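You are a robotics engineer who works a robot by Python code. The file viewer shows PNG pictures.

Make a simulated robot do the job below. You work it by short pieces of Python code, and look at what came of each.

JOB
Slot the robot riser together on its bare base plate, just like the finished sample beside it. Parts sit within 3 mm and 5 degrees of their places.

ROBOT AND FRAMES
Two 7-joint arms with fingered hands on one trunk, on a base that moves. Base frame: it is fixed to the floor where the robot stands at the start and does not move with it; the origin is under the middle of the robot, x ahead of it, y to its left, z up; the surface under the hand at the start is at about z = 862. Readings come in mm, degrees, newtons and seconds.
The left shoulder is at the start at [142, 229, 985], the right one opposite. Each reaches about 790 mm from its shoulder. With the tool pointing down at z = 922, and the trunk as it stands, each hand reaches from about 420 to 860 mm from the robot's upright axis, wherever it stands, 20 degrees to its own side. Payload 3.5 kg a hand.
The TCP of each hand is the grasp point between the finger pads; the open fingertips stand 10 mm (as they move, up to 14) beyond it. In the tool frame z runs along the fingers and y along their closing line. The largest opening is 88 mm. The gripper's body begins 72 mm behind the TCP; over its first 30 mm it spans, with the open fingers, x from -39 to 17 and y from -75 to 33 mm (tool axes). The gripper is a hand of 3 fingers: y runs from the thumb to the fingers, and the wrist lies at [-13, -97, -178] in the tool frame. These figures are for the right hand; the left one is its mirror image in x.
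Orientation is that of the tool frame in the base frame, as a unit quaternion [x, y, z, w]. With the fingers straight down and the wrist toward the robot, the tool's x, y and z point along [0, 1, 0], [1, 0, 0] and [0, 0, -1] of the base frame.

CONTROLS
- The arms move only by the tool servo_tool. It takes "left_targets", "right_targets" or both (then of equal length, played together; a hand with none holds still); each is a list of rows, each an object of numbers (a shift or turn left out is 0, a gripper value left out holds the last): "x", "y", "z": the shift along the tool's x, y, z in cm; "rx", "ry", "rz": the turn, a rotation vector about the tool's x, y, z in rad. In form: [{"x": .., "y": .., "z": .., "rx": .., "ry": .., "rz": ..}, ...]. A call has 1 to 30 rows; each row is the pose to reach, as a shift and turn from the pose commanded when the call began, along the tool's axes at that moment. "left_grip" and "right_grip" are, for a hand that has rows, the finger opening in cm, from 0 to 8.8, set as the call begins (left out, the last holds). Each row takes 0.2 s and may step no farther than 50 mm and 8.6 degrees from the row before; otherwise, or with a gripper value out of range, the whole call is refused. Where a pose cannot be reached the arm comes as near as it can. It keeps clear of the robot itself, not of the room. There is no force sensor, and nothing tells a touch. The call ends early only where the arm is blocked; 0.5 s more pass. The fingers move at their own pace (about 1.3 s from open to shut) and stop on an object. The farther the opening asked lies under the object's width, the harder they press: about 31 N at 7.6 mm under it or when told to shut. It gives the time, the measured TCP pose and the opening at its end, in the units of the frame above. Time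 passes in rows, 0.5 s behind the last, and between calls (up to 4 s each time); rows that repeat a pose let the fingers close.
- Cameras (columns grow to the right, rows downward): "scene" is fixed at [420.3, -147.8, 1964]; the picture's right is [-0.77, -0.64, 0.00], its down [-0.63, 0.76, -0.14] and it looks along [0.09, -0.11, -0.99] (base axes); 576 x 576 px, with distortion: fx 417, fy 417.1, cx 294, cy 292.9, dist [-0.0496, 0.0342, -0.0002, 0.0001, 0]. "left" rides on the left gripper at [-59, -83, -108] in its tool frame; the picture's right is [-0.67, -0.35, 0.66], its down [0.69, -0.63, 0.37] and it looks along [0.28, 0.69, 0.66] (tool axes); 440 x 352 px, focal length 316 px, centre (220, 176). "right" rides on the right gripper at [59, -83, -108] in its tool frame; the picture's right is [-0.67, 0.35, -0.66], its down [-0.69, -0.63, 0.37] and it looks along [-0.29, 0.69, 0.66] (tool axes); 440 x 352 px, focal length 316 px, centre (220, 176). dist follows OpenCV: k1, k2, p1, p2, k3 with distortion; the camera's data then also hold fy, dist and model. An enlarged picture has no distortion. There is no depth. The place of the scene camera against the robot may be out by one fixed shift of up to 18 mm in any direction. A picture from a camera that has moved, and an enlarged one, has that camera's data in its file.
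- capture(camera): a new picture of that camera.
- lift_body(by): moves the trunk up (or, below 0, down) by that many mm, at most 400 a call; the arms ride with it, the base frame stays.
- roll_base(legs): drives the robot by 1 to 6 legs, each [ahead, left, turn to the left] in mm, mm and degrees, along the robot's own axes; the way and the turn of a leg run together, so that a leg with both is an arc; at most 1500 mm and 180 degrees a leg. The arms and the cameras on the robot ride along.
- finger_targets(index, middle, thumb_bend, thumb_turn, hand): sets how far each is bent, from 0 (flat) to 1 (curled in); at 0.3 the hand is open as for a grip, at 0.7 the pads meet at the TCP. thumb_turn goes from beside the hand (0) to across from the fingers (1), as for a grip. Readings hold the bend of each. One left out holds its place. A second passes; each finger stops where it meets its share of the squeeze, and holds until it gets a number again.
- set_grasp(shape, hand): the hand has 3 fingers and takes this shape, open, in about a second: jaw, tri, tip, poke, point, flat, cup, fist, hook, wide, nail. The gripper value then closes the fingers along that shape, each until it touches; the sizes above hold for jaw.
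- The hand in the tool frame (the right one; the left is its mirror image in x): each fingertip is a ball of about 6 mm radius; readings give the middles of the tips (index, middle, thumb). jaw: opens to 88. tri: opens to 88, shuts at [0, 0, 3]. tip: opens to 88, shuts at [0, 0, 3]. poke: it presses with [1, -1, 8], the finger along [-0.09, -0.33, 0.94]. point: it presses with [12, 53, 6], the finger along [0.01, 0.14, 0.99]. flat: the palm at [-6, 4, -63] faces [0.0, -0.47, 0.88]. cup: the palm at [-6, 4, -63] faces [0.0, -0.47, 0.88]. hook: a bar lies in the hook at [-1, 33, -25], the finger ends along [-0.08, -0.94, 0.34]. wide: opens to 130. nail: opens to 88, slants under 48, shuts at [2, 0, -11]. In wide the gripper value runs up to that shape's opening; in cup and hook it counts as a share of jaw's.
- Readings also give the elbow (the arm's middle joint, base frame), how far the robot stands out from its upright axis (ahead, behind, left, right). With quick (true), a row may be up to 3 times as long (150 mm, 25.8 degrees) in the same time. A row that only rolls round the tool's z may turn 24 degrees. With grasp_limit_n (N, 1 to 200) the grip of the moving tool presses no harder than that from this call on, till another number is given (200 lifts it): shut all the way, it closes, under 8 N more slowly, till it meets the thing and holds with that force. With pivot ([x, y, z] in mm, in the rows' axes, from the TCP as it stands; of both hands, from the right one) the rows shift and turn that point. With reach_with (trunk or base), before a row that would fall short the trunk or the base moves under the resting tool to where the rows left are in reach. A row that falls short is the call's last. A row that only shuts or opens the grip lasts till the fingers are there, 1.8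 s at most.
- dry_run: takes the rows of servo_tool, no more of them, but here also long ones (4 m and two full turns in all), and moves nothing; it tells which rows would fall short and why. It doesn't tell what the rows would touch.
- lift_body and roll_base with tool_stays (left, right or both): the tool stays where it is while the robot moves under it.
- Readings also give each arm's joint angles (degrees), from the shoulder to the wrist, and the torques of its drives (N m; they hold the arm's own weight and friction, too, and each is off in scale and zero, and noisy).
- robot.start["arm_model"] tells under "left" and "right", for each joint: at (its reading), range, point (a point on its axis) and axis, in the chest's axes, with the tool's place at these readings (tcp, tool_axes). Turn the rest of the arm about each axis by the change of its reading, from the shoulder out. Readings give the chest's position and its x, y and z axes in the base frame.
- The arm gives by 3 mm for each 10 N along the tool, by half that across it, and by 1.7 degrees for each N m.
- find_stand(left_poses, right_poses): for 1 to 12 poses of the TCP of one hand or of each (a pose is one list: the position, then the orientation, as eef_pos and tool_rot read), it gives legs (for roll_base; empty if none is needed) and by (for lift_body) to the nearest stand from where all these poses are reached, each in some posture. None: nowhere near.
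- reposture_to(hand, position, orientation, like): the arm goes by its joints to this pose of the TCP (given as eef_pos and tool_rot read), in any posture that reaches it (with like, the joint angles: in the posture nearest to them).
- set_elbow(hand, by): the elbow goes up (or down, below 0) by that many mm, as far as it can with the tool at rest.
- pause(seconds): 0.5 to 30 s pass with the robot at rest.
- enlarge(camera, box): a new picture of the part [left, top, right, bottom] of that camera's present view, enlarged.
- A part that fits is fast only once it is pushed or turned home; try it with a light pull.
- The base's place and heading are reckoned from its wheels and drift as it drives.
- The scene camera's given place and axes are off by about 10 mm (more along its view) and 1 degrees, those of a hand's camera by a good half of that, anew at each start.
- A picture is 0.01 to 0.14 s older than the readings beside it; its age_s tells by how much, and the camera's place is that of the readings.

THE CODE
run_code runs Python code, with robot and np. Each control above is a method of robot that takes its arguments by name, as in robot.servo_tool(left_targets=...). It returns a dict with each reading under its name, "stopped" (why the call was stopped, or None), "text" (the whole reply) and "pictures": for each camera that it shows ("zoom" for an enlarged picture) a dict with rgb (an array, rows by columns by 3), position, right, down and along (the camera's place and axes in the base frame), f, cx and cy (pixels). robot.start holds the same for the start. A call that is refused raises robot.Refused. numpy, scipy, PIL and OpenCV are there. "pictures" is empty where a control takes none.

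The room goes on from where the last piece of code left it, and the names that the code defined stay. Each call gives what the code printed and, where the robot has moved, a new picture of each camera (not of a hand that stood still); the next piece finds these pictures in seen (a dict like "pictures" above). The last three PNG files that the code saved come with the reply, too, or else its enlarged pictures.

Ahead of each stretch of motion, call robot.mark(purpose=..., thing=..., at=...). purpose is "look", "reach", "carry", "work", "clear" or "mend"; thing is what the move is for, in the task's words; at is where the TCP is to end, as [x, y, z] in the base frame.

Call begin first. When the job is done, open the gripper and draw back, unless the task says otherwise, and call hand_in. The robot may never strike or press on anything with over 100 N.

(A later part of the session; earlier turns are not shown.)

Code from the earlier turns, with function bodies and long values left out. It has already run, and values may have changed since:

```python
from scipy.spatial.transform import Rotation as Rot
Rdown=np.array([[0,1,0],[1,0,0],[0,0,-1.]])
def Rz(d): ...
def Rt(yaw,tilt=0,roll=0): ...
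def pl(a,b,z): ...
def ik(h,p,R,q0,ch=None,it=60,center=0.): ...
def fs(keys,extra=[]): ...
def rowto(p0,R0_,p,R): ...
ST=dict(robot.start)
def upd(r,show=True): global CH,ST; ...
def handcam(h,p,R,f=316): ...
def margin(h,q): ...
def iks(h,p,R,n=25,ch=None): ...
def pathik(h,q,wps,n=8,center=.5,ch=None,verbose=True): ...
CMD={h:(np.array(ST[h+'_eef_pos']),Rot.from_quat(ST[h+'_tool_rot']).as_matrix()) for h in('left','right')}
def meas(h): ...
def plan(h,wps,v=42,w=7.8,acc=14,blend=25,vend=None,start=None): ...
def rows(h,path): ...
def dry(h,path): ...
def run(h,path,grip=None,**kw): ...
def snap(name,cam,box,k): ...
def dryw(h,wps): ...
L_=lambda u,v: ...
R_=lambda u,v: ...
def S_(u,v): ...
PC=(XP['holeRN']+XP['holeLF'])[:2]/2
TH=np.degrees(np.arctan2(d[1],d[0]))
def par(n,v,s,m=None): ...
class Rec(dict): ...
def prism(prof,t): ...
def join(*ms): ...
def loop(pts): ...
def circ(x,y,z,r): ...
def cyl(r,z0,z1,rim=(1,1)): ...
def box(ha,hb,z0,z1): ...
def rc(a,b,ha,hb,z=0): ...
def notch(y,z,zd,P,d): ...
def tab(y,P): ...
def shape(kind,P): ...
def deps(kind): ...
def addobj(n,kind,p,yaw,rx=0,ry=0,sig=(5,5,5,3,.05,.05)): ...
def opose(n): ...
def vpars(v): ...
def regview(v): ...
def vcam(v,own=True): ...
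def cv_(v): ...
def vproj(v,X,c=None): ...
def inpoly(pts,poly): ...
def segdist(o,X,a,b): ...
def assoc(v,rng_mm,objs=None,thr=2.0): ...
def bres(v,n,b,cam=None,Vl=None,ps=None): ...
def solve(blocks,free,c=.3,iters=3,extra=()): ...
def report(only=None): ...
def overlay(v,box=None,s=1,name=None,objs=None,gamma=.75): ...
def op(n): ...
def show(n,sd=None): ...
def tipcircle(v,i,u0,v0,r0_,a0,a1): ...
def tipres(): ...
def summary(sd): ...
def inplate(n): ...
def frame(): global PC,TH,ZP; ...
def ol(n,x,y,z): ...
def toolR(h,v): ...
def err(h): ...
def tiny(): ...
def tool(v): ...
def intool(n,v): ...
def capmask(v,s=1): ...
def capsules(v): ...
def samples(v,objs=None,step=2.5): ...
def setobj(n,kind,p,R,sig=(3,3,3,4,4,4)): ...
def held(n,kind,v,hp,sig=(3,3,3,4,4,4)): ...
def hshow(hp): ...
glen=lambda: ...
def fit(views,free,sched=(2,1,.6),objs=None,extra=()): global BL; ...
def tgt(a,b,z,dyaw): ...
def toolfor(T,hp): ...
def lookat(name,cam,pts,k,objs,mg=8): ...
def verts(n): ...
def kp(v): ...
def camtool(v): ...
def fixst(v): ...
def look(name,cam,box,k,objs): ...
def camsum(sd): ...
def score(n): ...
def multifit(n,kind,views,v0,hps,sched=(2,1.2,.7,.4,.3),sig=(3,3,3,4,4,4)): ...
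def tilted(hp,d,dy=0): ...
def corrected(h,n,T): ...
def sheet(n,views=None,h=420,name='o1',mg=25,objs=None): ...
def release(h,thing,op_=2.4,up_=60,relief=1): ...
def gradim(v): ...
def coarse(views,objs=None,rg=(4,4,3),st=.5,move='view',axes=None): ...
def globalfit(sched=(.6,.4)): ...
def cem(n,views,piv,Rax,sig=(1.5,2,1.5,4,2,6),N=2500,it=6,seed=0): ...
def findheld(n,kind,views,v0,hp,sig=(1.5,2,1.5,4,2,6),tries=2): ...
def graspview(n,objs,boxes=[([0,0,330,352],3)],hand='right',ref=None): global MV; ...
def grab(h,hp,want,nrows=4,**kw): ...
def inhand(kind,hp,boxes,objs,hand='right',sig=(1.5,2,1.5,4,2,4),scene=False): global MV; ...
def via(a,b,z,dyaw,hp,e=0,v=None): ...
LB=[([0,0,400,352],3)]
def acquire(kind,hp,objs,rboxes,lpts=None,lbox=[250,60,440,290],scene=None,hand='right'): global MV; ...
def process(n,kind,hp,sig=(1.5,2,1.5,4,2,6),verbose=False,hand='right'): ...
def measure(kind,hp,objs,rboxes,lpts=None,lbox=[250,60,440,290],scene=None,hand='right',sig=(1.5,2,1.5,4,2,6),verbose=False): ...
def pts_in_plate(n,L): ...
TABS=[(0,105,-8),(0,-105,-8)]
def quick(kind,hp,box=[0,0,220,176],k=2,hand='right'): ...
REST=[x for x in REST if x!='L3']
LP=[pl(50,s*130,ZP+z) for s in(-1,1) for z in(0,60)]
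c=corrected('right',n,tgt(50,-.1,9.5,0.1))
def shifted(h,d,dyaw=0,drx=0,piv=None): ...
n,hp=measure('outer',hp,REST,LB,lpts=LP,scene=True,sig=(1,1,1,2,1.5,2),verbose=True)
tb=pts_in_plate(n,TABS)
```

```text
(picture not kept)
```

```python
setobj('LF@','outer',*tgt(49.8,.1,0,0),sig=(.5,.5,.1,.3,.05,.5));REST+=['LF@']
release('right','outer long rib',up_=45)
def reach_cross(nm,mid):
    g=ol(nm,.5,-17,38);e=np.array([-1,0,3.]);R0t=Rt(TH)
    robot.mark(purpose='reach',thing='cross rib',at=g.tolist())
    path=plan('right',mid+[(g-e+[0,0,52],R0t),(g-e+[0,0,20],R0t,25),(g-e,R0t,14)])
    if dry('right',path):
        run('right',path);print(ST['right_elbow']);return graspview(nm,REST)
hp=reach_cross('C1',[]);tiny()
```

```text
right t 114.6 pos [ 475.  -112.5  940.5] err [1.05 0.73 1.63] [ 0.05 -0.33 -0.33] open 24.2 q [64.6, 45.1, -64.6, 120.0, 72.1, -120.8, 131.4]
dry 13 every row is in reach
right t 118.3 pos [ 409.  -429.9  886.9] err [-2.69  0.09  2.6 ] [-0.09 -0.07 -0.22] open 24.2 q [29.3, 99.8, -55.3, 120.3, 48.9, -42.8, 86.7]
[96.6, -533.9, 1226.0]
view corr [ 0.15 -0.36  0.63  0.02 -0.   -0.09] n 509 med 0.07 score 0.47
tool-cmd [-1.6  -0.46  3.27] [-0.05  0.06  0.04]
in hand [17.6  -0.11 38.25] yaw,rx,ry [0.01 0.07 0.19]
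at 118 s; pictures: scene, right, none.png
```

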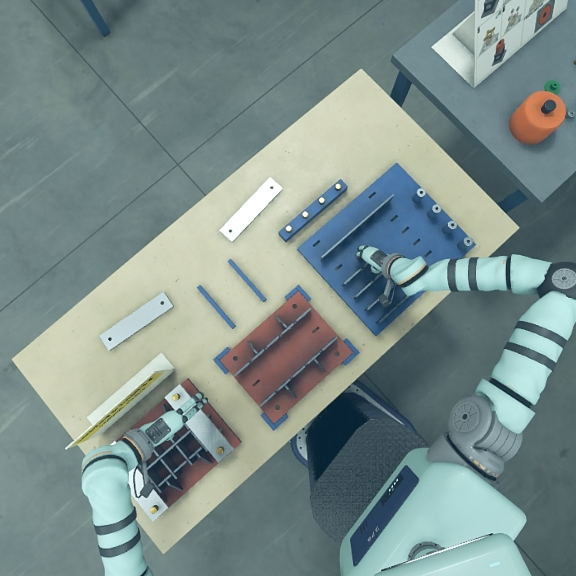

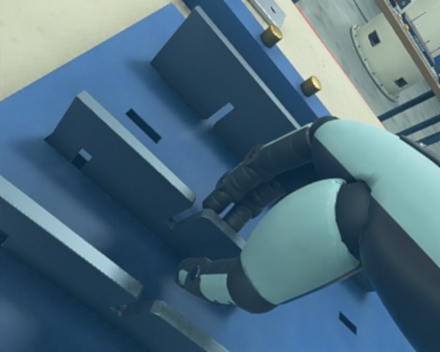

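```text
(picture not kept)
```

```python
hp=grab('right',hp,[17.5,-.6,37.5],nrows=6)
REST=[x for x in REST if x!='C1'];p,R=CMD['right']
robot.mark(purpose='carry',thing='cross rib',at=pl(17,-75,ZP+38).tolist())
run('right',plan('right',[(p+[0,0,16],R,8),(p+[0,0,82],R,24)],acc=10));print(ST['right_fingertips'])
hp=(np.array([17.5,-4,37.8]),Rdown@Rot.from_euler('ZXY',[-1,0,4],degrees=True).as_matrix())
n,hp=inhand('cross',hp,[([0,60,290,352],3)],REST,sig=(2,2,2,4,4,4));sheet(n,h=400)
```

```text
right t 120.5 pos [ 411.5 -430.1  885.7] err [-0.69 -0.12  2.15] [-0.09 -0.07 -0.05] open 0.2 q [29.3, 99.4, -55.4, 120.0, 48.7, -42.9, 86.7]
[[5.0, 5.2, 3.4], [-8.3, 5.8, 2.9], [0.8, -4.9, 1.3]]
right t 122.3 pos [ 412.1 -428.9  966.8] err [-0.09  1.08  1.25] [-0.09 -0.07 -0.22] open 0.2 q [35.4, 110.1, -51.6, 125.1, 67.5, -44.3, 77.5]
[[5.0, 5.2, 3.4], [-8.3, 5.8, 2.9], [0.8, -4.9, 1.3]]
score 0.61 sd [0.08 0.07 0.14 0.09 0.11 0.14] in plate [  40.36 -305.62   70.25    0.08   -2.9     2.78]
in hand [15.74 -1.51 37.21] yaw,rx,ry [ 0.07 -2.82  2.69]
at 122 s; pictures: scene, right, o1.png
```

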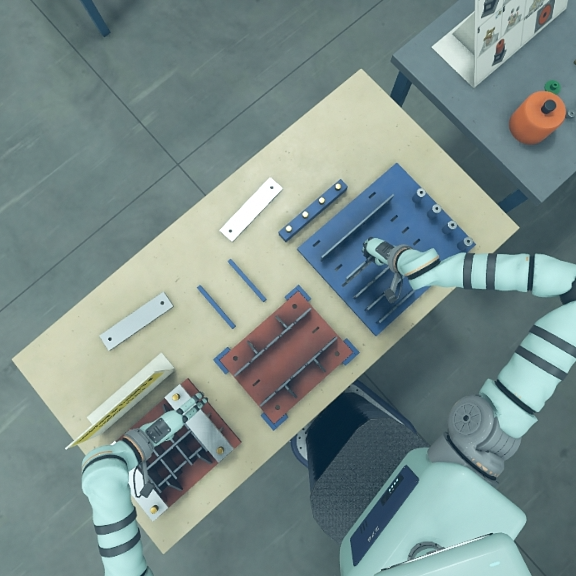

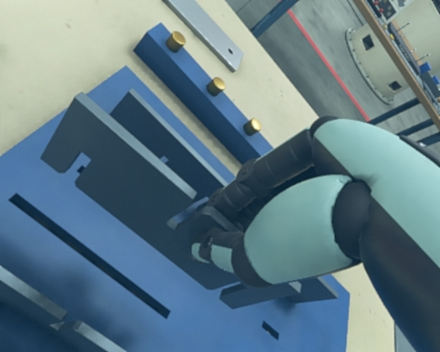

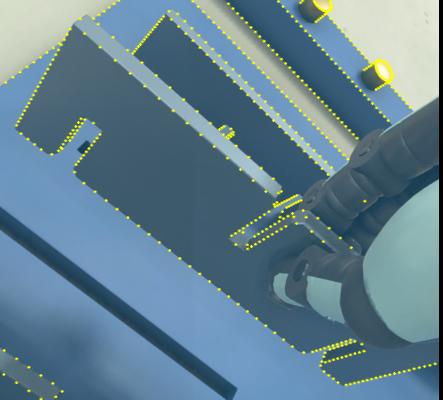

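```python
CB=[([0,40,290,352],3)]
def cpts(b,z0,z1): return [pl(s*68,b+t,ZP+z) for s in(-1,1) for z in(z0,z1) for t in(-4,4)]
SLOTS=[(0,50,0),(0,-50,0)]
e=np.array([.5,0,3]);B=-75.2
path=plan('right',[via(15,-190,76,45,hp),via(0,B-4,73,88,hp,e),via(0,B,61,90,hp,e,12)],v=36,acc=10,blend=15)
if dry('right',path):
    run('right',path);print(ST['right_fingertips'],ST['right_elbow'])
    n,hp=measure('cross',hp,REST,CB,lpts=cpts(B,30,112),lbox=[240,30,440,290],scene=True,sig=(1.5,2,1.5,4,3,4));print(pts_in_plate(n,SLOTS));sheet(n,[MV[0],MV[2],MV[3]],h=380)
```

```text
dry 16 every row is in reach
right t 125.9 pos [ 429.5 -180.8  955.3] err [1.44 1.97 1.54] [-0.05  0.05 -0.31] open 0.2 q [55.8, 72.0, -53.7, 111.2, 124.4, -64.1, -21.0]
[[5.0, 5.2, 3.4], [-8.3, 5.8, 2.9], [0.8, -4.9, 1.3]] [224.9, -487.3, 1153.2]
H55 in plate [  1.56 -74.36  58.86  90.13  -2.59   0.59] sd [0.07 0.09 0.08 0.07 0.07 0.12] score 0.5 0.6 [0.99, 0.99, 0.99, 0.99] tool-cmd [0.65 1.21 1.77]
in hand [14.15 -1.8  38.  ] yaw,rx,ry [ 0.46 -5.32  2.98]
[[-48.39 -74.47  56.61]
 [ 51.51 -74.25  61.12]]
at 126 s; pictures: scene, right, o1.png
```

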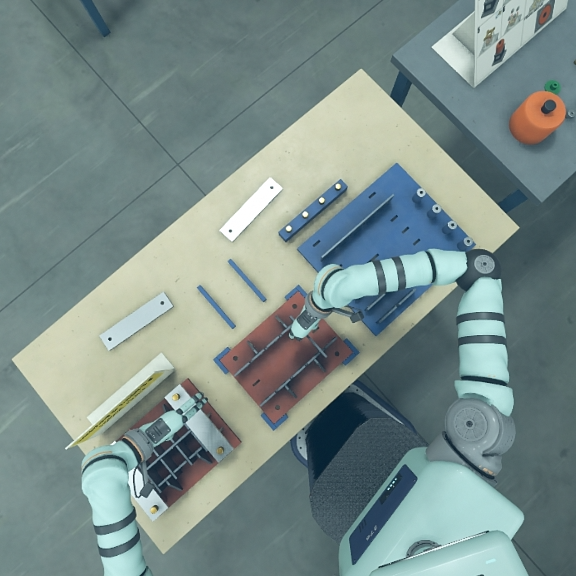

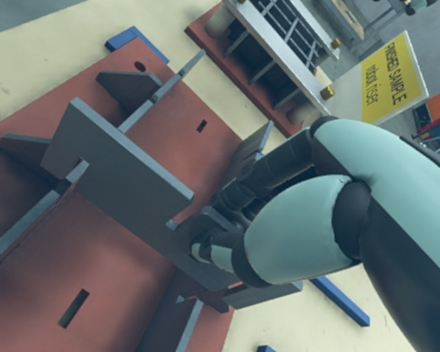

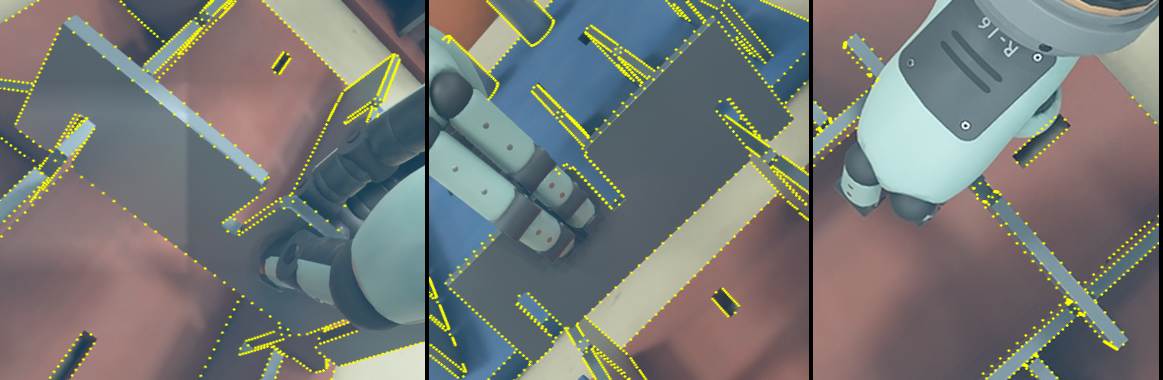

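```python
def tgt2(a,b,z,dyaw,rx=0,ry=0):
    p,R=tgt(a,b,z,dyaw);return p,R@Rot.from_euler('XY',[rx,ry],degrees=True).as_matrix()
run('right',[corrected('right',n,tgt2(-.3,B,z,89.7,rx)) for z,rx in((58,-1),(56,.6),(52,.7),(47,.8),(41,.9),(35,1),(31,1.1))]);print(ST['right_fingertips'])
n,hp=measure('cross',hp,REST,CB,lpts=cpts(B,20,85),lbox=[240,30,440,290],scene=True,sig=(1,1,1,2,2,2));print(pts_in_plate(n,SLOTS));tiny()
```

```text
right t 127.7 pos [ 428.8 -182.5  927.5] err [0.59 1.64 2.69] [-0.16 -0.23  0.04] open 0.2 q [53.2, 69.3, -54.5, 107.1, 126.1, -64.6, -24.4]
[[5.0, 5.2, 3.4], [-8.3, 5.8, 2.9], [0.8, -4.9, 1.3]]
H56 in plate [ -0.45 -76.22  31.38  90.15   0.23   0.01] sd [0.07 0.1  0.09 0.07 0.09 0.13] score 0.45 0.6 [1.0, 0.99, 1.0, 1.0] tool-cmd [-0.08  0.36  2.51]
in hand [13.76 -1.79 38.25] yaw,rx,ry [ 0.56 -5.9   3.01]
[[-50.45 -76.35  31.58]
 [ 49.55 -76.1   31.18]]
at 128 s; pictures: scene, right, none.png
```

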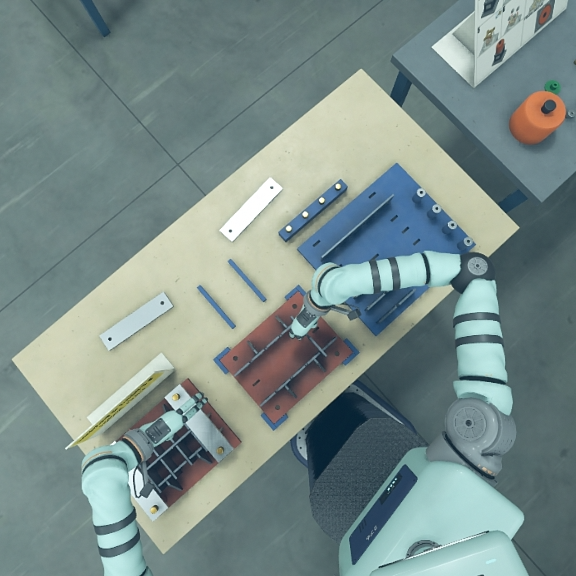

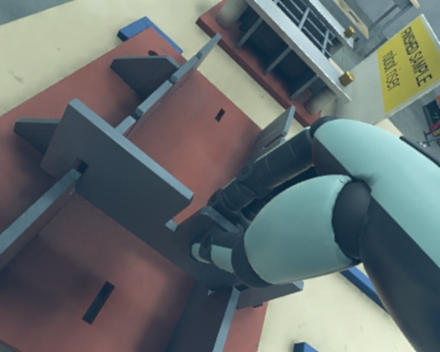

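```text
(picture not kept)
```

```python
def slide(n,kind,a,b,dyaw,zs1,zs2,thing,rx=0,lim=3.0,dd=None):
    e0=(tool(MV[0])[0]-CMD['right'][0])[2]
    run('right',[corrected('right',n,tgt2(a,b,z,dyaw,rx)) for z in zs1]);d=err('right')[2]-e0;print('held back by',round(d,1))
    if d<lim:
        robot.mark(purpose='work',thing=thing+' (press home)',at=corrected('right',n,tgt2(a,b,0,dyaw,rx))[0].tolist())
        run('right',[corrected('right',n,tgt2(a,b,z,dyaw,rx)) for z in zs2])
slide(n,'cross',0,B,89.7,(30,28,25.5,23,20,16),(11,6,2,-1.3),'cross rib')
n,hp=measure('cross',hp,REST,CB,lpts=cpts(B,0,60),lbox=[240,30,440,290],scene=True,sig=(1,1,1,2,2,2));print(pts_in_plate(n,SLOTS));sheet(n,[MV[0],MV[2],MV[3]],h=300)
```

```text
right t 129.3 pos [ 430.3 -183.4  913.6] err [ 1.64 -0.07  4.09] [-0.17 -0.1   0.03] open 0.2 q [52.0, 68.0, -54.9, 106.0, 124.4, -63.4, -25.1]
held back by 1.6
right t 130.5 pos [ 428.9 -181.3  890.5] err [-0.28  1.23 13.6 ] [ 0.24 -0.48  0.09] open 0.2 q [49.9, 65.8, -56.4, 103.5, 122.3, -60.5, -28.5]
H57 in plate [  0.8  -74.74  -0.1   90.03  -0.02   0.33] sd [0.09 0.14 0.09 0.1  0.09 0.18] score 0.46 0.6 [1.0, 1.0, 1.0, 1.0] tool-cmd [ 0.38  1.26 12.84]
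in hand [14.37 -3.28 31.96] yaw,rx,ry [ 1.38 -5.74  4.04]
[[-49.2  -74.77  -0.11]
 [ 50.8  -74.71  -0.08]]
at 130 s; pictures: scene, right, o1.png
```

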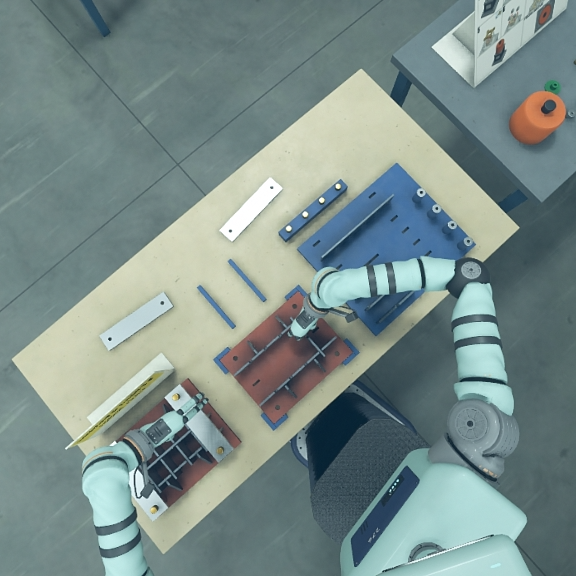

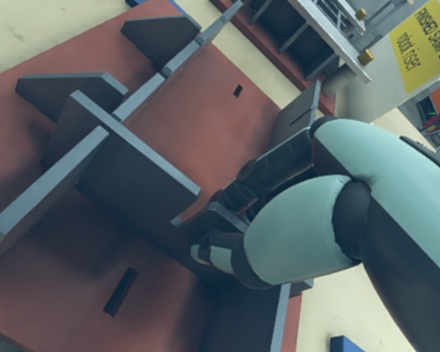

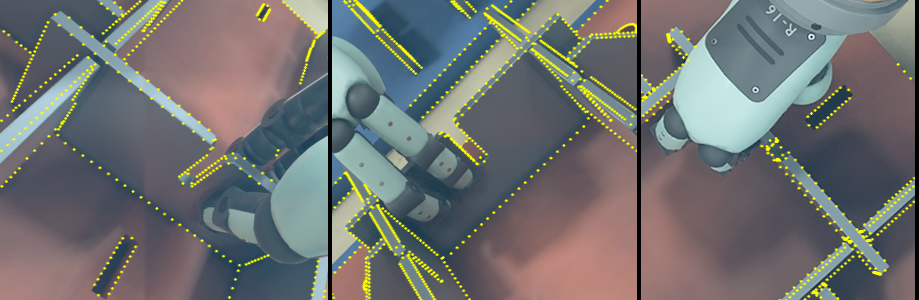

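```python
def slide(n,kind,a,b,dyaw,zs1,zs2,thing,rx=0,lim=3.0):
    e0=(tool(MV[0])[0]-CMD['right'][0])[2]
    P1=[corrected('right',n,tgt2(a,b,z,dyaw,rx)) for z in zs1];P2=[corrected('right',n,tgt2(a,b,z,dyaw,rx)) for z in zs2]
    run('right',P1);d=err('right')[2]-e0;print('held back by',round(d,1))
    if d<lim:
        robot.mark(purpose='work',thing=thing+' (press home)',at=P2[-1][0].tolist());run('right',P2)
setobj('X1@','cross',*tgt(.6,-74.9,0,90),sig=(.5,.5,.1,.5,.05,.5));REST+=['X1@']
robot.mark(purpose='clear',thing='cross rib',at=(CMD['right'][0]+[0,0,60]).tolist())
run('right',[shifted('right',[0,0,9])])
release('right','cross rib',up_=50,relief=.5)
hp=reach_cross('C2',[([395,-300,965],Rt(TH+45))]);tiny()
```

```text
right t 131.1 pos [ 428.2 -182.7  889.3] err [-0.98 -0.17  3.4 ] [ 0.15 -0.12 -0.01] open 0.2 q [49.9, 66.3, -56.3, 104.2, 122.2, -60.5, -28.0]
right t 134.0 pos [ 428.3 -182.9  938.9] err [-0.88 -0.37  2.5 ] [ 0.14 -0.23 -0.13] open 25.8 q [54.0, 70.3, -54.5, 108.1, 126.4, -63.7, -23.1]
dry 17 every row is in reach
right t 137.7 pos [ 368.9 -423.6  886.6] err [ 1.6  -1.    2.29] [-0.01 -0.16 -0.22] open 25.8 q [27.7, 106.4, -60.2, 128.5, 37.1, -40.8, 99.0]
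[82.1, -532.7, 1252.5]
view corr [-0.38 -0.78 -0.14 -0.03  0.05 -0.04] n 478 med 0.07 score 0.46
tool-cmd [ 0.4  -1.33  2.79] [-0.01  0.03 -0.09]
in hand [18.09 -2.17 37.79] yaw,rx,ry [0.15 0.02 0.05]
at 138 s; pictures: scene, right, none.png
```

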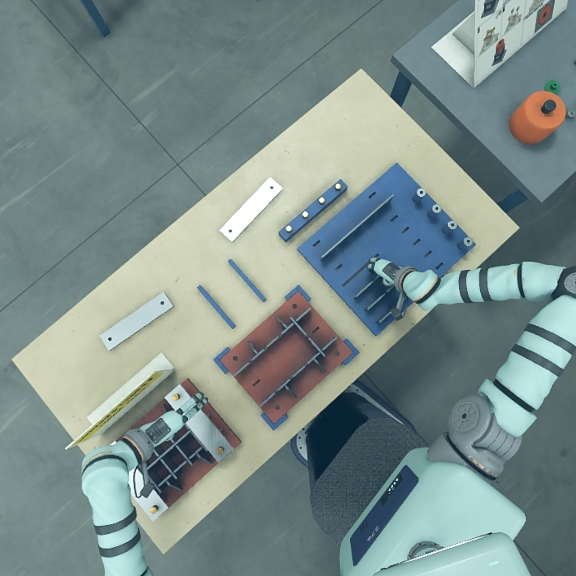

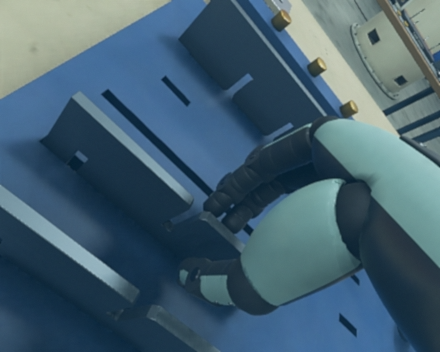

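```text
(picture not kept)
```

```python
HPC=(np.array([14.3,-2.2,38]),Rdown@Rot.from_euler('ZXY',[0,-5,3.2],degrees=True).as_matrix())
def carry_cross(nm,B,hp):
    global REST
    grab('right',hp,[17.5,-.6,37.5],nrows=6);REST=[x for x in REST if x!=nm];p,R=CMD['right'];hp=HPC;e=np.array([.5,.8,2.3])
    robot.mark(purpose='carry',thing='cross rib',at=pl(17,B,ZP+38).tolist())
    a0=(Rz(-TH)@(p-np.r_[PC,0]))[0]
    path=plan('right',[(p+[0,0,16],R,8),(p+[0,0,84],R,26),via(a0*.3,(B-305)/2,80,48,hp),via(0,B-4,77,88,hp,e),via(0,B,63,90,hp,e,12)],v=36,acc=10,blend=15)
    if dry('right',path):
        run('right',path);print(ST['right_fingertips'],ST['right_elbow'])
        n,hp=measure('cross',hp,REST,CB,lpts=cpts(B,30,114),lbox=[240,30,440,290],scene=True,sig=(2,2,1.5,4,4,4));print(pts_in_plate(n,SLOTS));sheet(n,[MV[0],MV[2],MV[3]],h=300);return n,hp
B=-25.2;n,hp=carry_cross('C2',B,hp)
```

```text
right t 139.4 pos [ 366.3 -422.6  886.2] err [ 0.46 -0.84  2.18] [-0.03 -0.32 -0.22] open 1.0 q [27.5, 106.4, -60.2, 128.9, 36.6, -41.1, 99.6]
[[5.2, 4.9, 3.8], [-9.1, 7.5, 2.7], [0.0, -9.6, 3.0]]
dry 20 every row is in reach
right t 143.9 pos [ 436.2 -133.1  960.2] err [-0.06  0.78  3.49] [ 0.05 -0.14 -0.25] open 0.0 q [58.3, 63.1, -53.7, 108.4, 120.7, -66.8, -13.1]
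[[5.0, 5.4, 3.6], [-9.3, 4.4, 3.4], [0.2, -5.3, 2.4]] [252.3, -460.3, 1132.9]
H59 in plate [  0.15 -24.61  63.    88.    -0.69  -0.91] sd [0.06 0.09 0.08 0.07 0.07 0.12] score 0.48 0.59 [0.99, 1.0, 1.0, 1.0] tool-cmd [-0.13  0.8   2.91]
in hand [13.54 -1.57 38.54] yaw,rx,ry [-1.86 -5.65  2.1 ]
[[-49.81 -22.87  62.4 ]
 [ 50.12 -26.36  63.61]]
at 144 s; pictures: scene, right, o1.png
```

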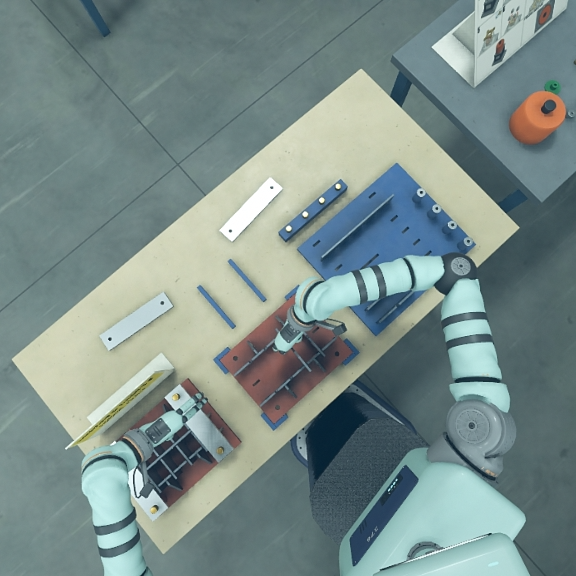

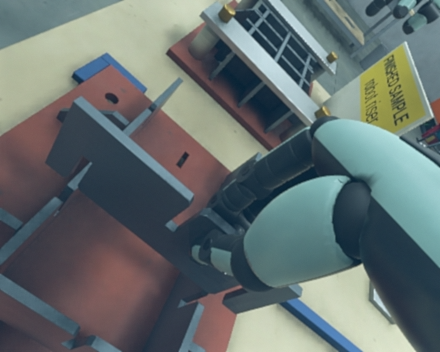

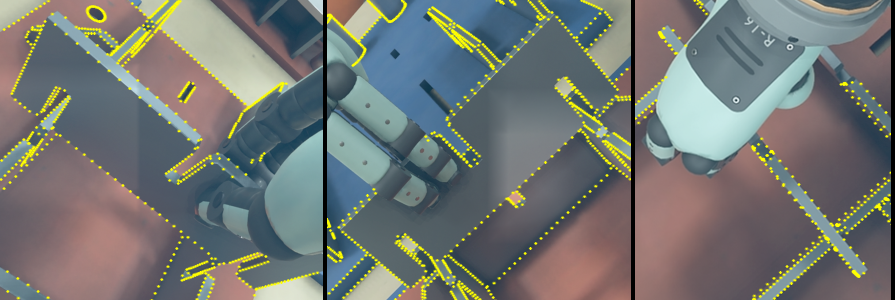

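```python
def seat_cross(n,hp,B):
    z0=inplate(n)[2]
    run('right',[corrected('right',n,tgt2(0,B,z,89.8,rx)) for z,rx in((z0-2,0),(56.5,.4),(52,.5),(47,.6),(41,.7),(35,.8),(31,.8))])
    n,hp=measure('cross',hp,REST,CB,lpts=cpts(B,20,85),lbox=[240,30,440,290],scene=True,sig=(1,1,1,2,2,2));s=pts_in_plate(n,SLOTS);print(s)
    if s[:,2].max()<35 and np.abs(s[:,1]-B).max()<2.5:
        slide(n,'cross',0,B,89.8,(30,28,25.5,23,20,16),(11,6,2,-1.3),'cross rib')
        n,hp=measure('cross',hp,REST,CB,lpts=cpts(B,0,60),lbox=[240,30,440,290],scene=True,sig=(1,1,2,2,2,2));print(pts_in_plate(n,SLOTS))
    sheet(n,[MV[0],MV[2],MV[3]],h=300);return n,hp
n,hp=seat_cross(n,hp,B)
```

```text
right t 145.5 pos [ 436.8 -132.3  927.4] err [-0.3   1.23  3.14] [ 0.08 -0.05 -0.24] open 0.0 q [56.4, 59.9, -55.2, 104.3, 120.7, -67.9, -17.1]
H60 in plate [ -0.02 -25.31  31.43  89.81   0.39   0.15] sd [0.07 0.1  0.08 0.07 0.08 0.12] score 0.46 0.62 [0.99, 1.0, 0.99, 1.0] tool-cmd [-0.36  0.67  3.67]
in hand [13.24 -1.47 38.85] yaw,rx,ry [-1.94 -6.11  2.15]
[[-50.02 -25.14  31.77]
 [ 49.98 -25.48  31.09]]
right t 147.7 pos [ 436.3 -133.8  913.2] err [-0.6  -0.33  4.25] [ 0.32 -0.13 -0.04] open 0.0 q [54.5, 59.1, -55.2, 103.4, 119.1, -66.5, -19.2]
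held back by 0.6
right t 148.6 pos [ 435.6 -133.1  896.4] err [-1.29  0.37  4.75] [ 0.32 -0.13 -0.04] open 0.0 q [52.9, 57.8, -55.5, 102.1, 117.6, -65.6, -20.9]
H61 in plate [  0.62 -25.37  -0.02  89.75  -0.    -0.04] sd [0.08 0.11 0.08 0.08 0.09 0.15] score 0.43 0.62 [1.0, 1.0, 0.98, 1.0] tool-cmd [0.04 0.23 4.7 ]
in hand [13.1  -1.42 38.6 ] yaw,rx,ry [-2.01 -6.14  2.37]
[[-49.38 -25.15  -0.03]
 [ 50.62 -25.6   -0.02]]
at 149 s; pictures: scene, right, o1.png
```

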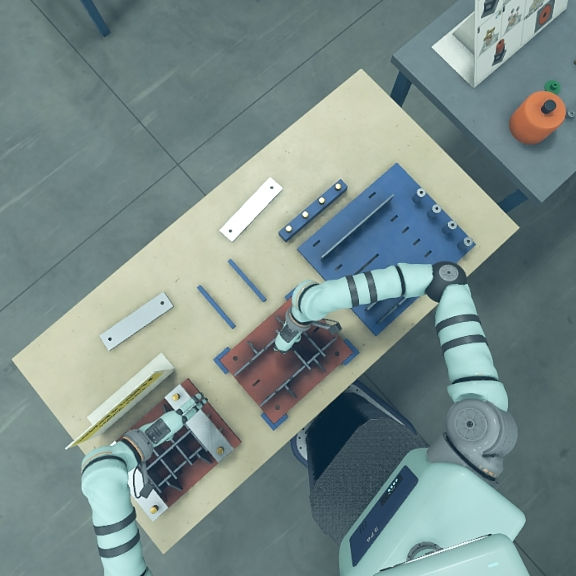

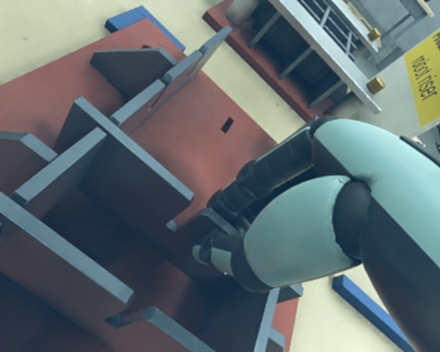

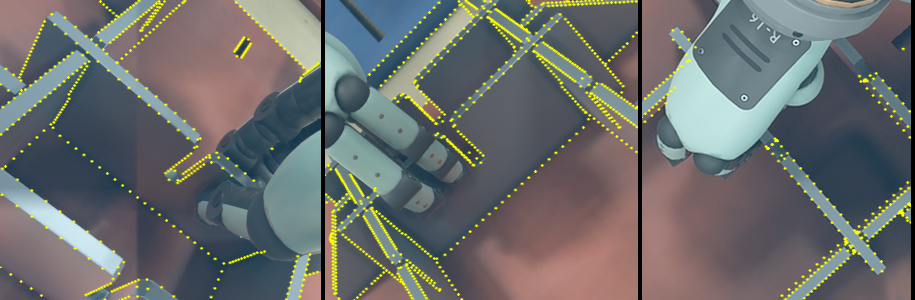

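```python
setobj('X2@','cross',*tgt(.6,-25.3,0,89.8),sig=(.5,.5,.1,.5,.05,.5));REST+=['X2@']
release('right','cross rib',up_=50)
hp=reach_cross('C3',[([380,-285,965],Rt(TH+45))]);tiny()
if hp is not None and abs(hp[0][1])<4 and score('C3')>.35:
    B=24.8;n,hp=carry_cross('C3',B,hp)
```

```text
right t 150.4 pos [ 436.  -133.8  945.1] err [-0.89 -0.33  2.45] [ 0.21 -0.12 -0.03] open 23.1 q [57.6, 61.2, -54.2, 105.7, 122.2, -68.8, -15.8]
dry 17 every row is in reach
right t 154.8 pos [ 322.7 -414.6  886.5] err [-0.18  0.64  2.4 ] [-0.09 -0.07 -0.13] open 23.1 q [25.2, 111.5, -64.9, 136.2, 23.7, -41.6, 112.2]
[68.9, -529.8, 1276.2]
view corr [-0.44 -0.56 -0.64 -0.03 -0.    0.03] n 403 med 0.07 score 0.43
tool-cmd [-0.12  0.55  2.53] [-0.11  0.14 -0.08]
in hand [16.39 -1.31 37.49] yaw,rx,ry [0.1  0.13 0.01]
right t 157.1 pos [ 320.4 -414.6  887.6] err [-1.59  1.61  3.49] [-0.09 -0.07 -0.22] open 0.0 q [25.0, 112.0, -65.1, 136.6, 22.9, -41.4, 112.9]
[[5.4, 4.9, 2.6], [-7.5, 4.7, 2.8], [1.2, -6.4, 1.7]]
dry 20 every row is in reach
right t 161.5 pos [443.2 -82.1 957.7] err [-1.3   2.51  0.99] [ 0.06 -0.02 -0.36] open 0.0 q [59.4, 53.0, -51.5, 105.7, 113.8, -71.1, -4.0]
[[5.4, 4.9, 2.6], [-7.5, 4.7, 2.8], [0.9, -6.1, 1.8]] [281.7, -422.5, 1108.0]
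H63 in plate [ 1.95 25.37 59.85 90.96 -5.29  0.85] sd [0.06 0.09 0.09 0.07 0.07 0.13] score 0.47 0.6 [0.95, 1.0, 1.0, 0.99] tool-cmd [-0.16  2.95  1.81]
in hand [11.13 -3.75 40.32] yaw,rx,ry [  1.46 -10.24   4.03]
[[-47.83  24.54  55.24]
 [ 51.73  26.21  64.46]]
at 161 s; pictures: scene, right, none.png, o1.png
```

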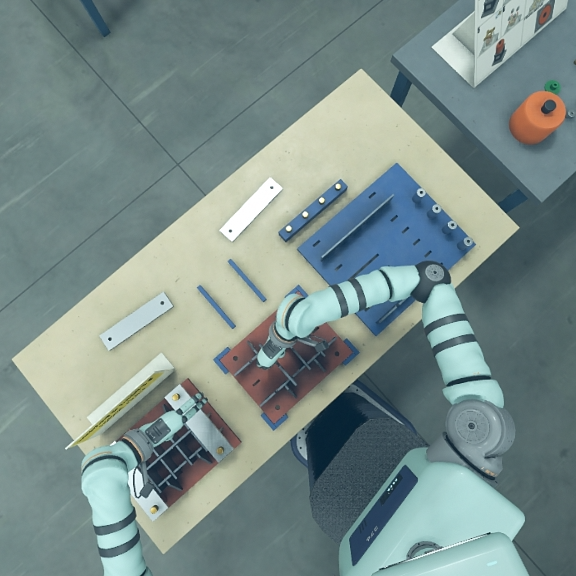

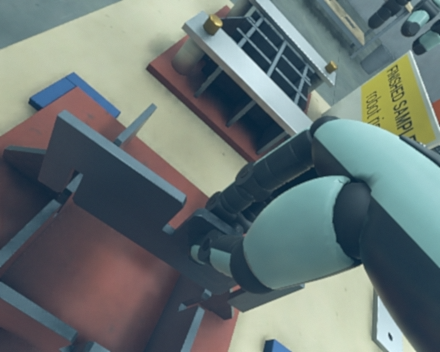

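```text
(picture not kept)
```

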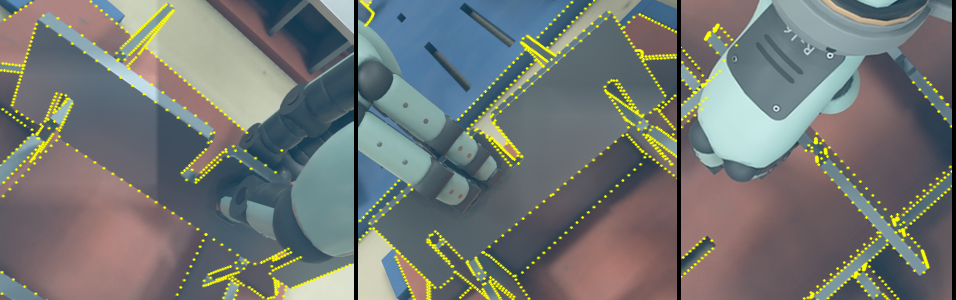

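```python
run('right',[corrected('right',n,tgt2(0,B,z,89.8,rx)) for z,rx in((59.5,-2.5),(58,0),(56,.8),(52,1),(47,1.2),(41,1.4),(35,1.5),(31,1.6))])
n,hp=measure('cross',hp,REST,CB,lpts=cpts(B,20,85),lbox=[240,30,440,290],scene=True,sig=(1.5,1,1.5,2,4,2));s=pts_in_plate(n,SLOTS);print(s);sheet(n,[MV[0],MV[2],MV[3]],h=300)
```

```text
right t 164.2 pos [447.5 -84.2 928. ] err [0.86 2.22 2.27] [-0.12 -0.23 -0.14] open 0.0 q [57.0, 50.2, -52.2, 98.7, 118.8, -71.9, -8.3]
H64 in plate [ 0.79 24.47 31.91 89.74  1.    0.08] sd [0.06 0.1  0.08 0.08 0.08 0.13] score 0.46 0.61 [1.0, 1.0, 1.0, 0.99] tool-cmd [0.49 2.56 3.01]
in hand [10.98 -3.65 40.38] yaw,rx,ry [  1.25 -10.52   3.93]
[[-49.2   24.69  32.78]
 [ 50.78  24.24  31.03]]
at 164 s; pictures: scene, right, o1.png
```

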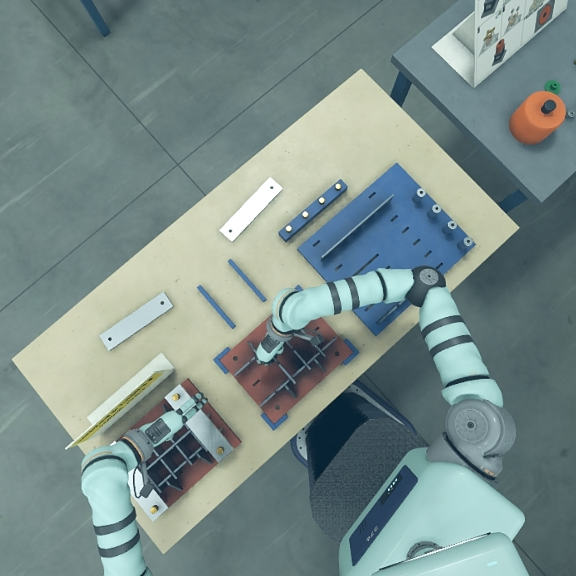

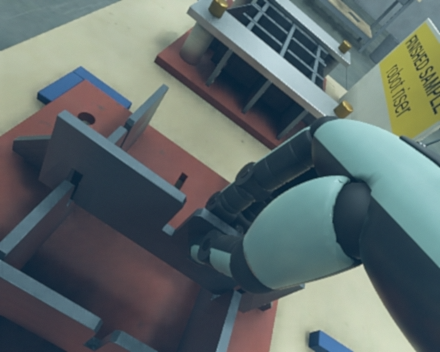

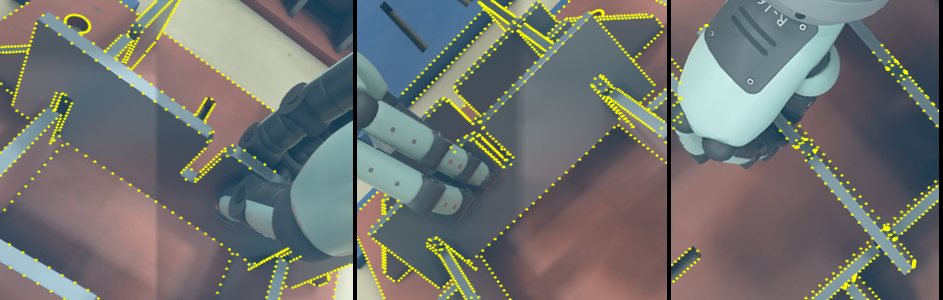

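```python
slide(n,'cross',0.1,B,89.8,(30.5,28,25.5,23,20,16),(11,6,2,-1.3),'cross rib',rx=.2)
n,hp=measure('cross',hp,REST,CB,lpts=cpts(B,0,60),lbox=[240,30,440,290],scene=True,sig=(1,1,2,2,2,2),verbose=True);print(pts_in_plate(n,SLOTS));tiny()
g=ol('C4',.5,-17,38);p,R=CMD['right'];R0t=Rt(TH)
dryw('right',[(p+[0,0,52],R),([360,-265,965],Rt(TH+45)),(g+[0,0,50],R0t),(g,R0t),(g+[0,0,84],R0t),via(-28,-115,80,48,HPC),via(0,75,70,90,HPC),via(0,75,0,90,HPC)])
```

```text
right t 166.0 pos [445.6 -83.2 912.4] err [0.07 2.72 2.32] [-0.11 -0.12 -0.11] open 0.0 q [55.1, 49.6, -52.4, 98.6, 116.6, -70.5, -10.0]
held back by -0.7
right t 167.0 pos [445.  -84.4 896.9] err [-0.53  1.52  4.12] [-0.13 -0.23 -0.23] open 0.0 q [53.7, 48.5, -52.7, 97.2, 115.2, -69.5, -11.7]
r65_0 plate:103/103:0.03 H65:105/118:0.06
l65 plate:297/298:0.03 H65:116/120:0.09
l65b plate:44/44:0.04 H65:114/120:0.05
s65 plate:317/320:0.08 H65:110/121:0.23
plate [ 423.55 -105.56  859.34   -9.44   -0.01    0.01] 
GFR@ [ 72.97 -49.59  -0.12  90.9   -0.13  -0.14]
GNR@ [-72.77 -50.1    0.02 -89.16  -0.    -0.12]
GNL@ [-72.81  50.19   0.03 -91.62  -0.1   -0.08]
LN@ [-49.71  -0.19   0.04   0.02   0.01  -0.01]
GFL@ [72.71 50.26  0.03 90.4  -0.    0.08]
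LF@ [50.44 -0.4   0.02  0.07  0.01 -0.05]
X1@ [  0.71 -74.83  -0.02  90.07  -0.     0.2 ]
X2@ [  0.65 -25.47  -0.04  89.69  -0.    -0.02]
H65 in plate [-0.08 23.93 -0.06 89.9  -0.03  0.5 ] sd [0.08 0.14 0.08 0.1  0.09 0.16] score 0.49 0.61 [1.0, 1.0, 1.0, 0.99] tool-cmd [-0.04  1.98  4.26]
in hand [10.69 -3.97 40.34] yaw,rx,ry [  1.47 -10.84   4.57]
[[-50.08  24.02  -0.08]
 [ 49.92  23.84  -0.03]]
right hand would fall short: row 7, 8 (row 7: joint 1, 2 at its end (1 is at the shoulder); short by 109.0 mm and 22.0 degrees; another posture of the arm reaches the last pose; with reach_with the robot looks for a place from which the rows are in reach)
at 167 s; pictures: scene, right, none.png
```

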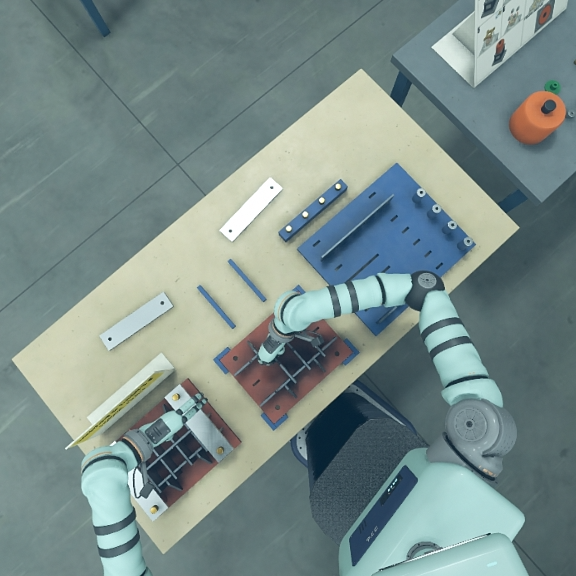

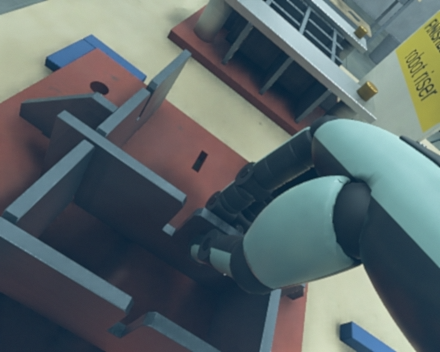

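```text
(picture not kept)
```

```python
setobj('X3@','cross',*tgt(0,24.2,0,89.9),sig=(.5,.5,.1,.5,.05,.5));REST+=['X3@']
base=[(p+[0,0,52],R),([385,-285,965],Rt(TH+45)),(g+[25,0,45],R0t),(g+[0,0,22],R0t),(g,R0t),(g+[0,0,22],R0t)]
dryw('right',base+[via(-40,-305,45,10,HPC),via(0,-230,80,45,HPC),via(0,75,76,90,HPC),via(0,75,0,90,HPC)])
dryw('right',base+[via(-10,-300,55,25,HPC),via(10,-200,80,65,HPC),via(0,75,76,90,HPC),via(0,75,0,90,HPC)]);tiny()
```

```text
every row is in reach
every row is in reach
at 167 s; pictures: scene, none.png
```

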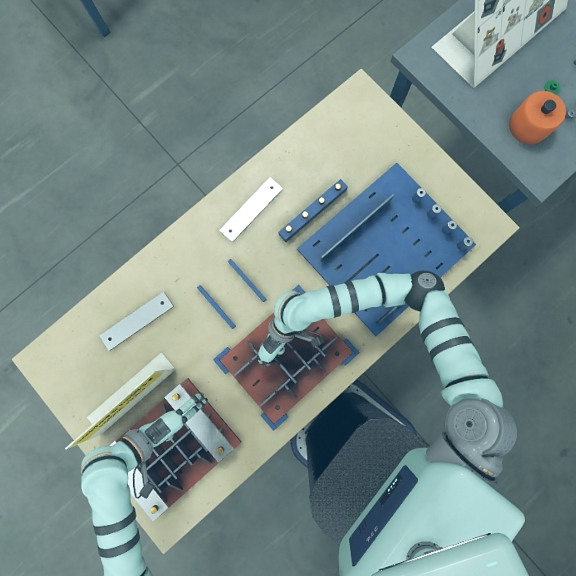

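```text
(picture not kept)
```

```python
release('right','cross rib',up_=50)
e=np.array([0,0,2.5]);robot.mark(purpose='reach',thing='cross rib',at=g.tolist())
path=plan('right',[([385,-285,962],Rt(TH+45)),(g-e+[18,0,48],R0t),(g-e+[0,0,24],R0t,25),(g-e,R0t,14)],blend=18)
if dry('right',path):
    run('right',path);print(ST['right_elbow']);hp=graspview('C4',REST)
    p,R=CMD['right'];e=np.array([0,2,2.])
    HPC=(np.array([13,-2.7,39]),Rdown@Rot.from_euler('ZXY',[0,-7,3.3],degrees=True).as_matrix());B=74.7
    wp=lambda p,R:[(p+[0,0,22],R,9),via(-45,-305,45,10,HPC),via(0,-230,82,45,HPC),via(0,B-4,80,88,HPC,e),via(0,B,65,90,HPC,e,12)]
    dry('right',plan('right',wp(p,R),v=38,acc=10,blend=12))
tiny()
```

```text
right t 168.9 pos [444.1 -85.6 947.3] err [-1.43  0.32  3.52] [-0.13 -0.23 -0.23] open 25.7 q [58.5, 51.8, -51.6, 100.8, 119.8, -72.6, -6.3]
dry 17 every row is in reach
right t 172.7 pos [ 277.1 -406.7  885.8] err [-0.34  1.16  1.38] [-0.01 -0.16 -0.21] open 25.7 q [-8.6, 119.8, -40.9, 142.0, 5.1, -43.6, 134.7]
[75.7, -510.7, 1314.9]
view corr [-0.15  0.12 -0.46  0.01 -0.07  0.08] n 321 med 0.07 score 0.43
tool-cmd [-0.55 -0.2   2.74] [-0.   -0.05 -0.18]
in hand [17.29 -0.14 38.24] yaw,rx,ry [ 0.2  -0.    0.13]
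dry 21 every row is in reach
at 173 s; pictures: scene, right, none.png
```

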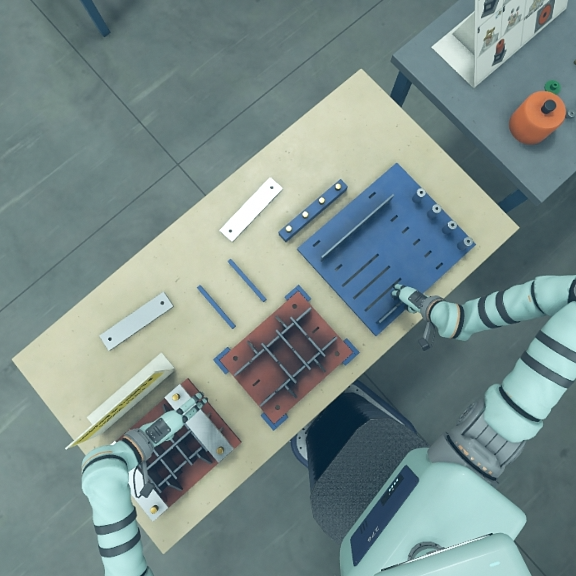

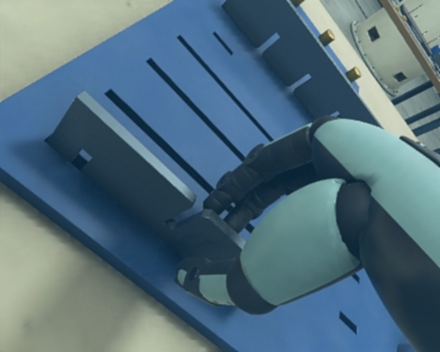

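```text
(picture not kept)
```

```python
wp=lambda p,R:[(p+[0,0,32],R,10),via(-45,-305,50,10,HPC),via(0,-230,82,45,HPC),via(0,B-4,80,88,HPC,e),via(0,B,65,90,HPC,e,12)]
if dry('right',plan('right',wp(*CMD['right']),v=38,acc=10,blend=10)):
    grab('right',hp,[17.3,-.4,37.7],nrows=6);REST=[x for x in REST if x!='C4']
    robot.mark(purpose='carry',thing='cross rib',at=pl(17,B,ZP+38).tolist())
    path=plan('right',wp(*CMD['right']),v=38,acc=10,blend=10)
    if dry('right',path):
        run('right',path);print(ST['right_fingertips'],ST['right_elbow'])
        n,hp=measure('cross',HPC,REST,CB,lpts=cpts(B,30,114),lbox=[240,30,440,290],scene=True,sig=(2,2,1.5,4,4,4));print(pts_in_plate(n,SLOTS));sheet(n,[MV[0],MV[2],MV[3]],h=300)
```

```text
dry 22 every row is in reach
right t 175.2 pos [ 277.  -405.9  885.6] err [-0.7   2.02  1.72] [-0.01 -0.16 -0.21] open 0.3 q [-8.8, 119.2, -40.5, 141.9, 5.7, -43.9, 134.0]
[[4.6, 5.3, 2.7], [-10.7, 6.3, 3.5], [-0.3, -4.9, 2.1]]
dry 22 every row is in reach
right t 180.4 pos [451.9 -34.2 963.3] err [-1.43  2.01  3.75] [ 0.37 -0.2  -0.11] open 0.3 q [63.0, 44.6, -52.3, 100.3, -108.7, 73.3, 139.5]
[[5.1, 5.0, 3.1], [-8.4, 6.3, 3.3], [-0.8, -4.7, 2.5]] [306.1, -382.9, 1099.7]
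H67 in plate [ 1.82 73.92 65.85 93.51 -3.04  1.71] sd [0.07 0.09 0.09 0.07 0.06 0.12] score 0.52 0.62 [1.0, 1.0, 1.0, 0.99] tool-cmd [-0.58  2.42  3.98]
in hand [10.6  -3.86 39.71] yaw,rx,ry [ 3.78 -9.57  5.44]
[[-48.02  70.86  63.2 ]
 [ 51.66  76.98  68.5 ]]
at 180 s; pictures: scene, right, o1.png
```

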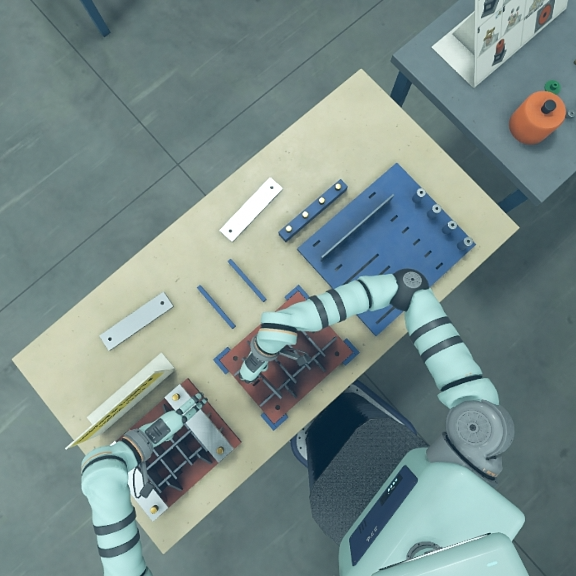

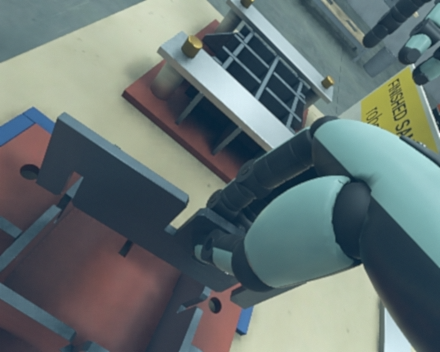

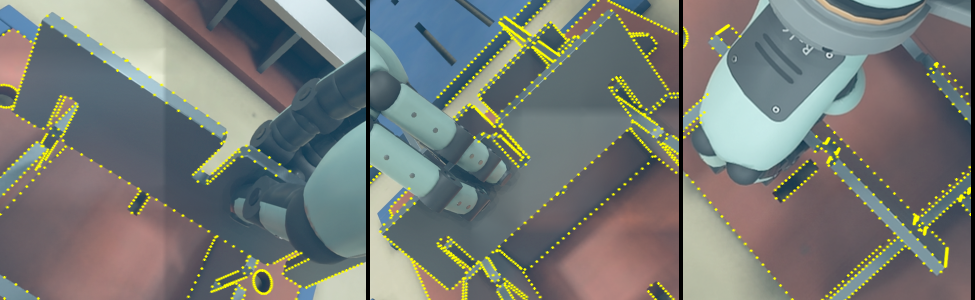

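```python
print(dry('right',[corrected('right',n,tgt2(0,B,z,89.8,.5)) for z in(60,40,20,-1)]))
n,hp=seat_cross(n,hp,B)
```

```text
dry 4 every row is in reach
True
right t 182.0 pos [454.9 -38.  928.9] err [ 1.42 -0.48  5.42] [ 0.18 -0.11 -0.24] open 0.3 q [58.1, 43.3, -52.0, 97.1, -107.8, 70.0, 139.5]
H68 in plate [ 1.12 72.36 32.08 89.46  1.37  0.24] sd [0.07 0.09 0.08 0.08 0.08 0.12] score 0.51 0.62 [0.98, 1.0, 1.0, 0.97] tool-cmd [ 1.11 -0.21  4.92]
in hand [11.14 -3.94 39.57] yaw,rx,ry [ 3.4  -9.1   5.63]
[[-48.86  72.83  33.27]
 [ 51.1   71.89  30.89]]
at 182 s; pictures: scene, right, o1.png
```

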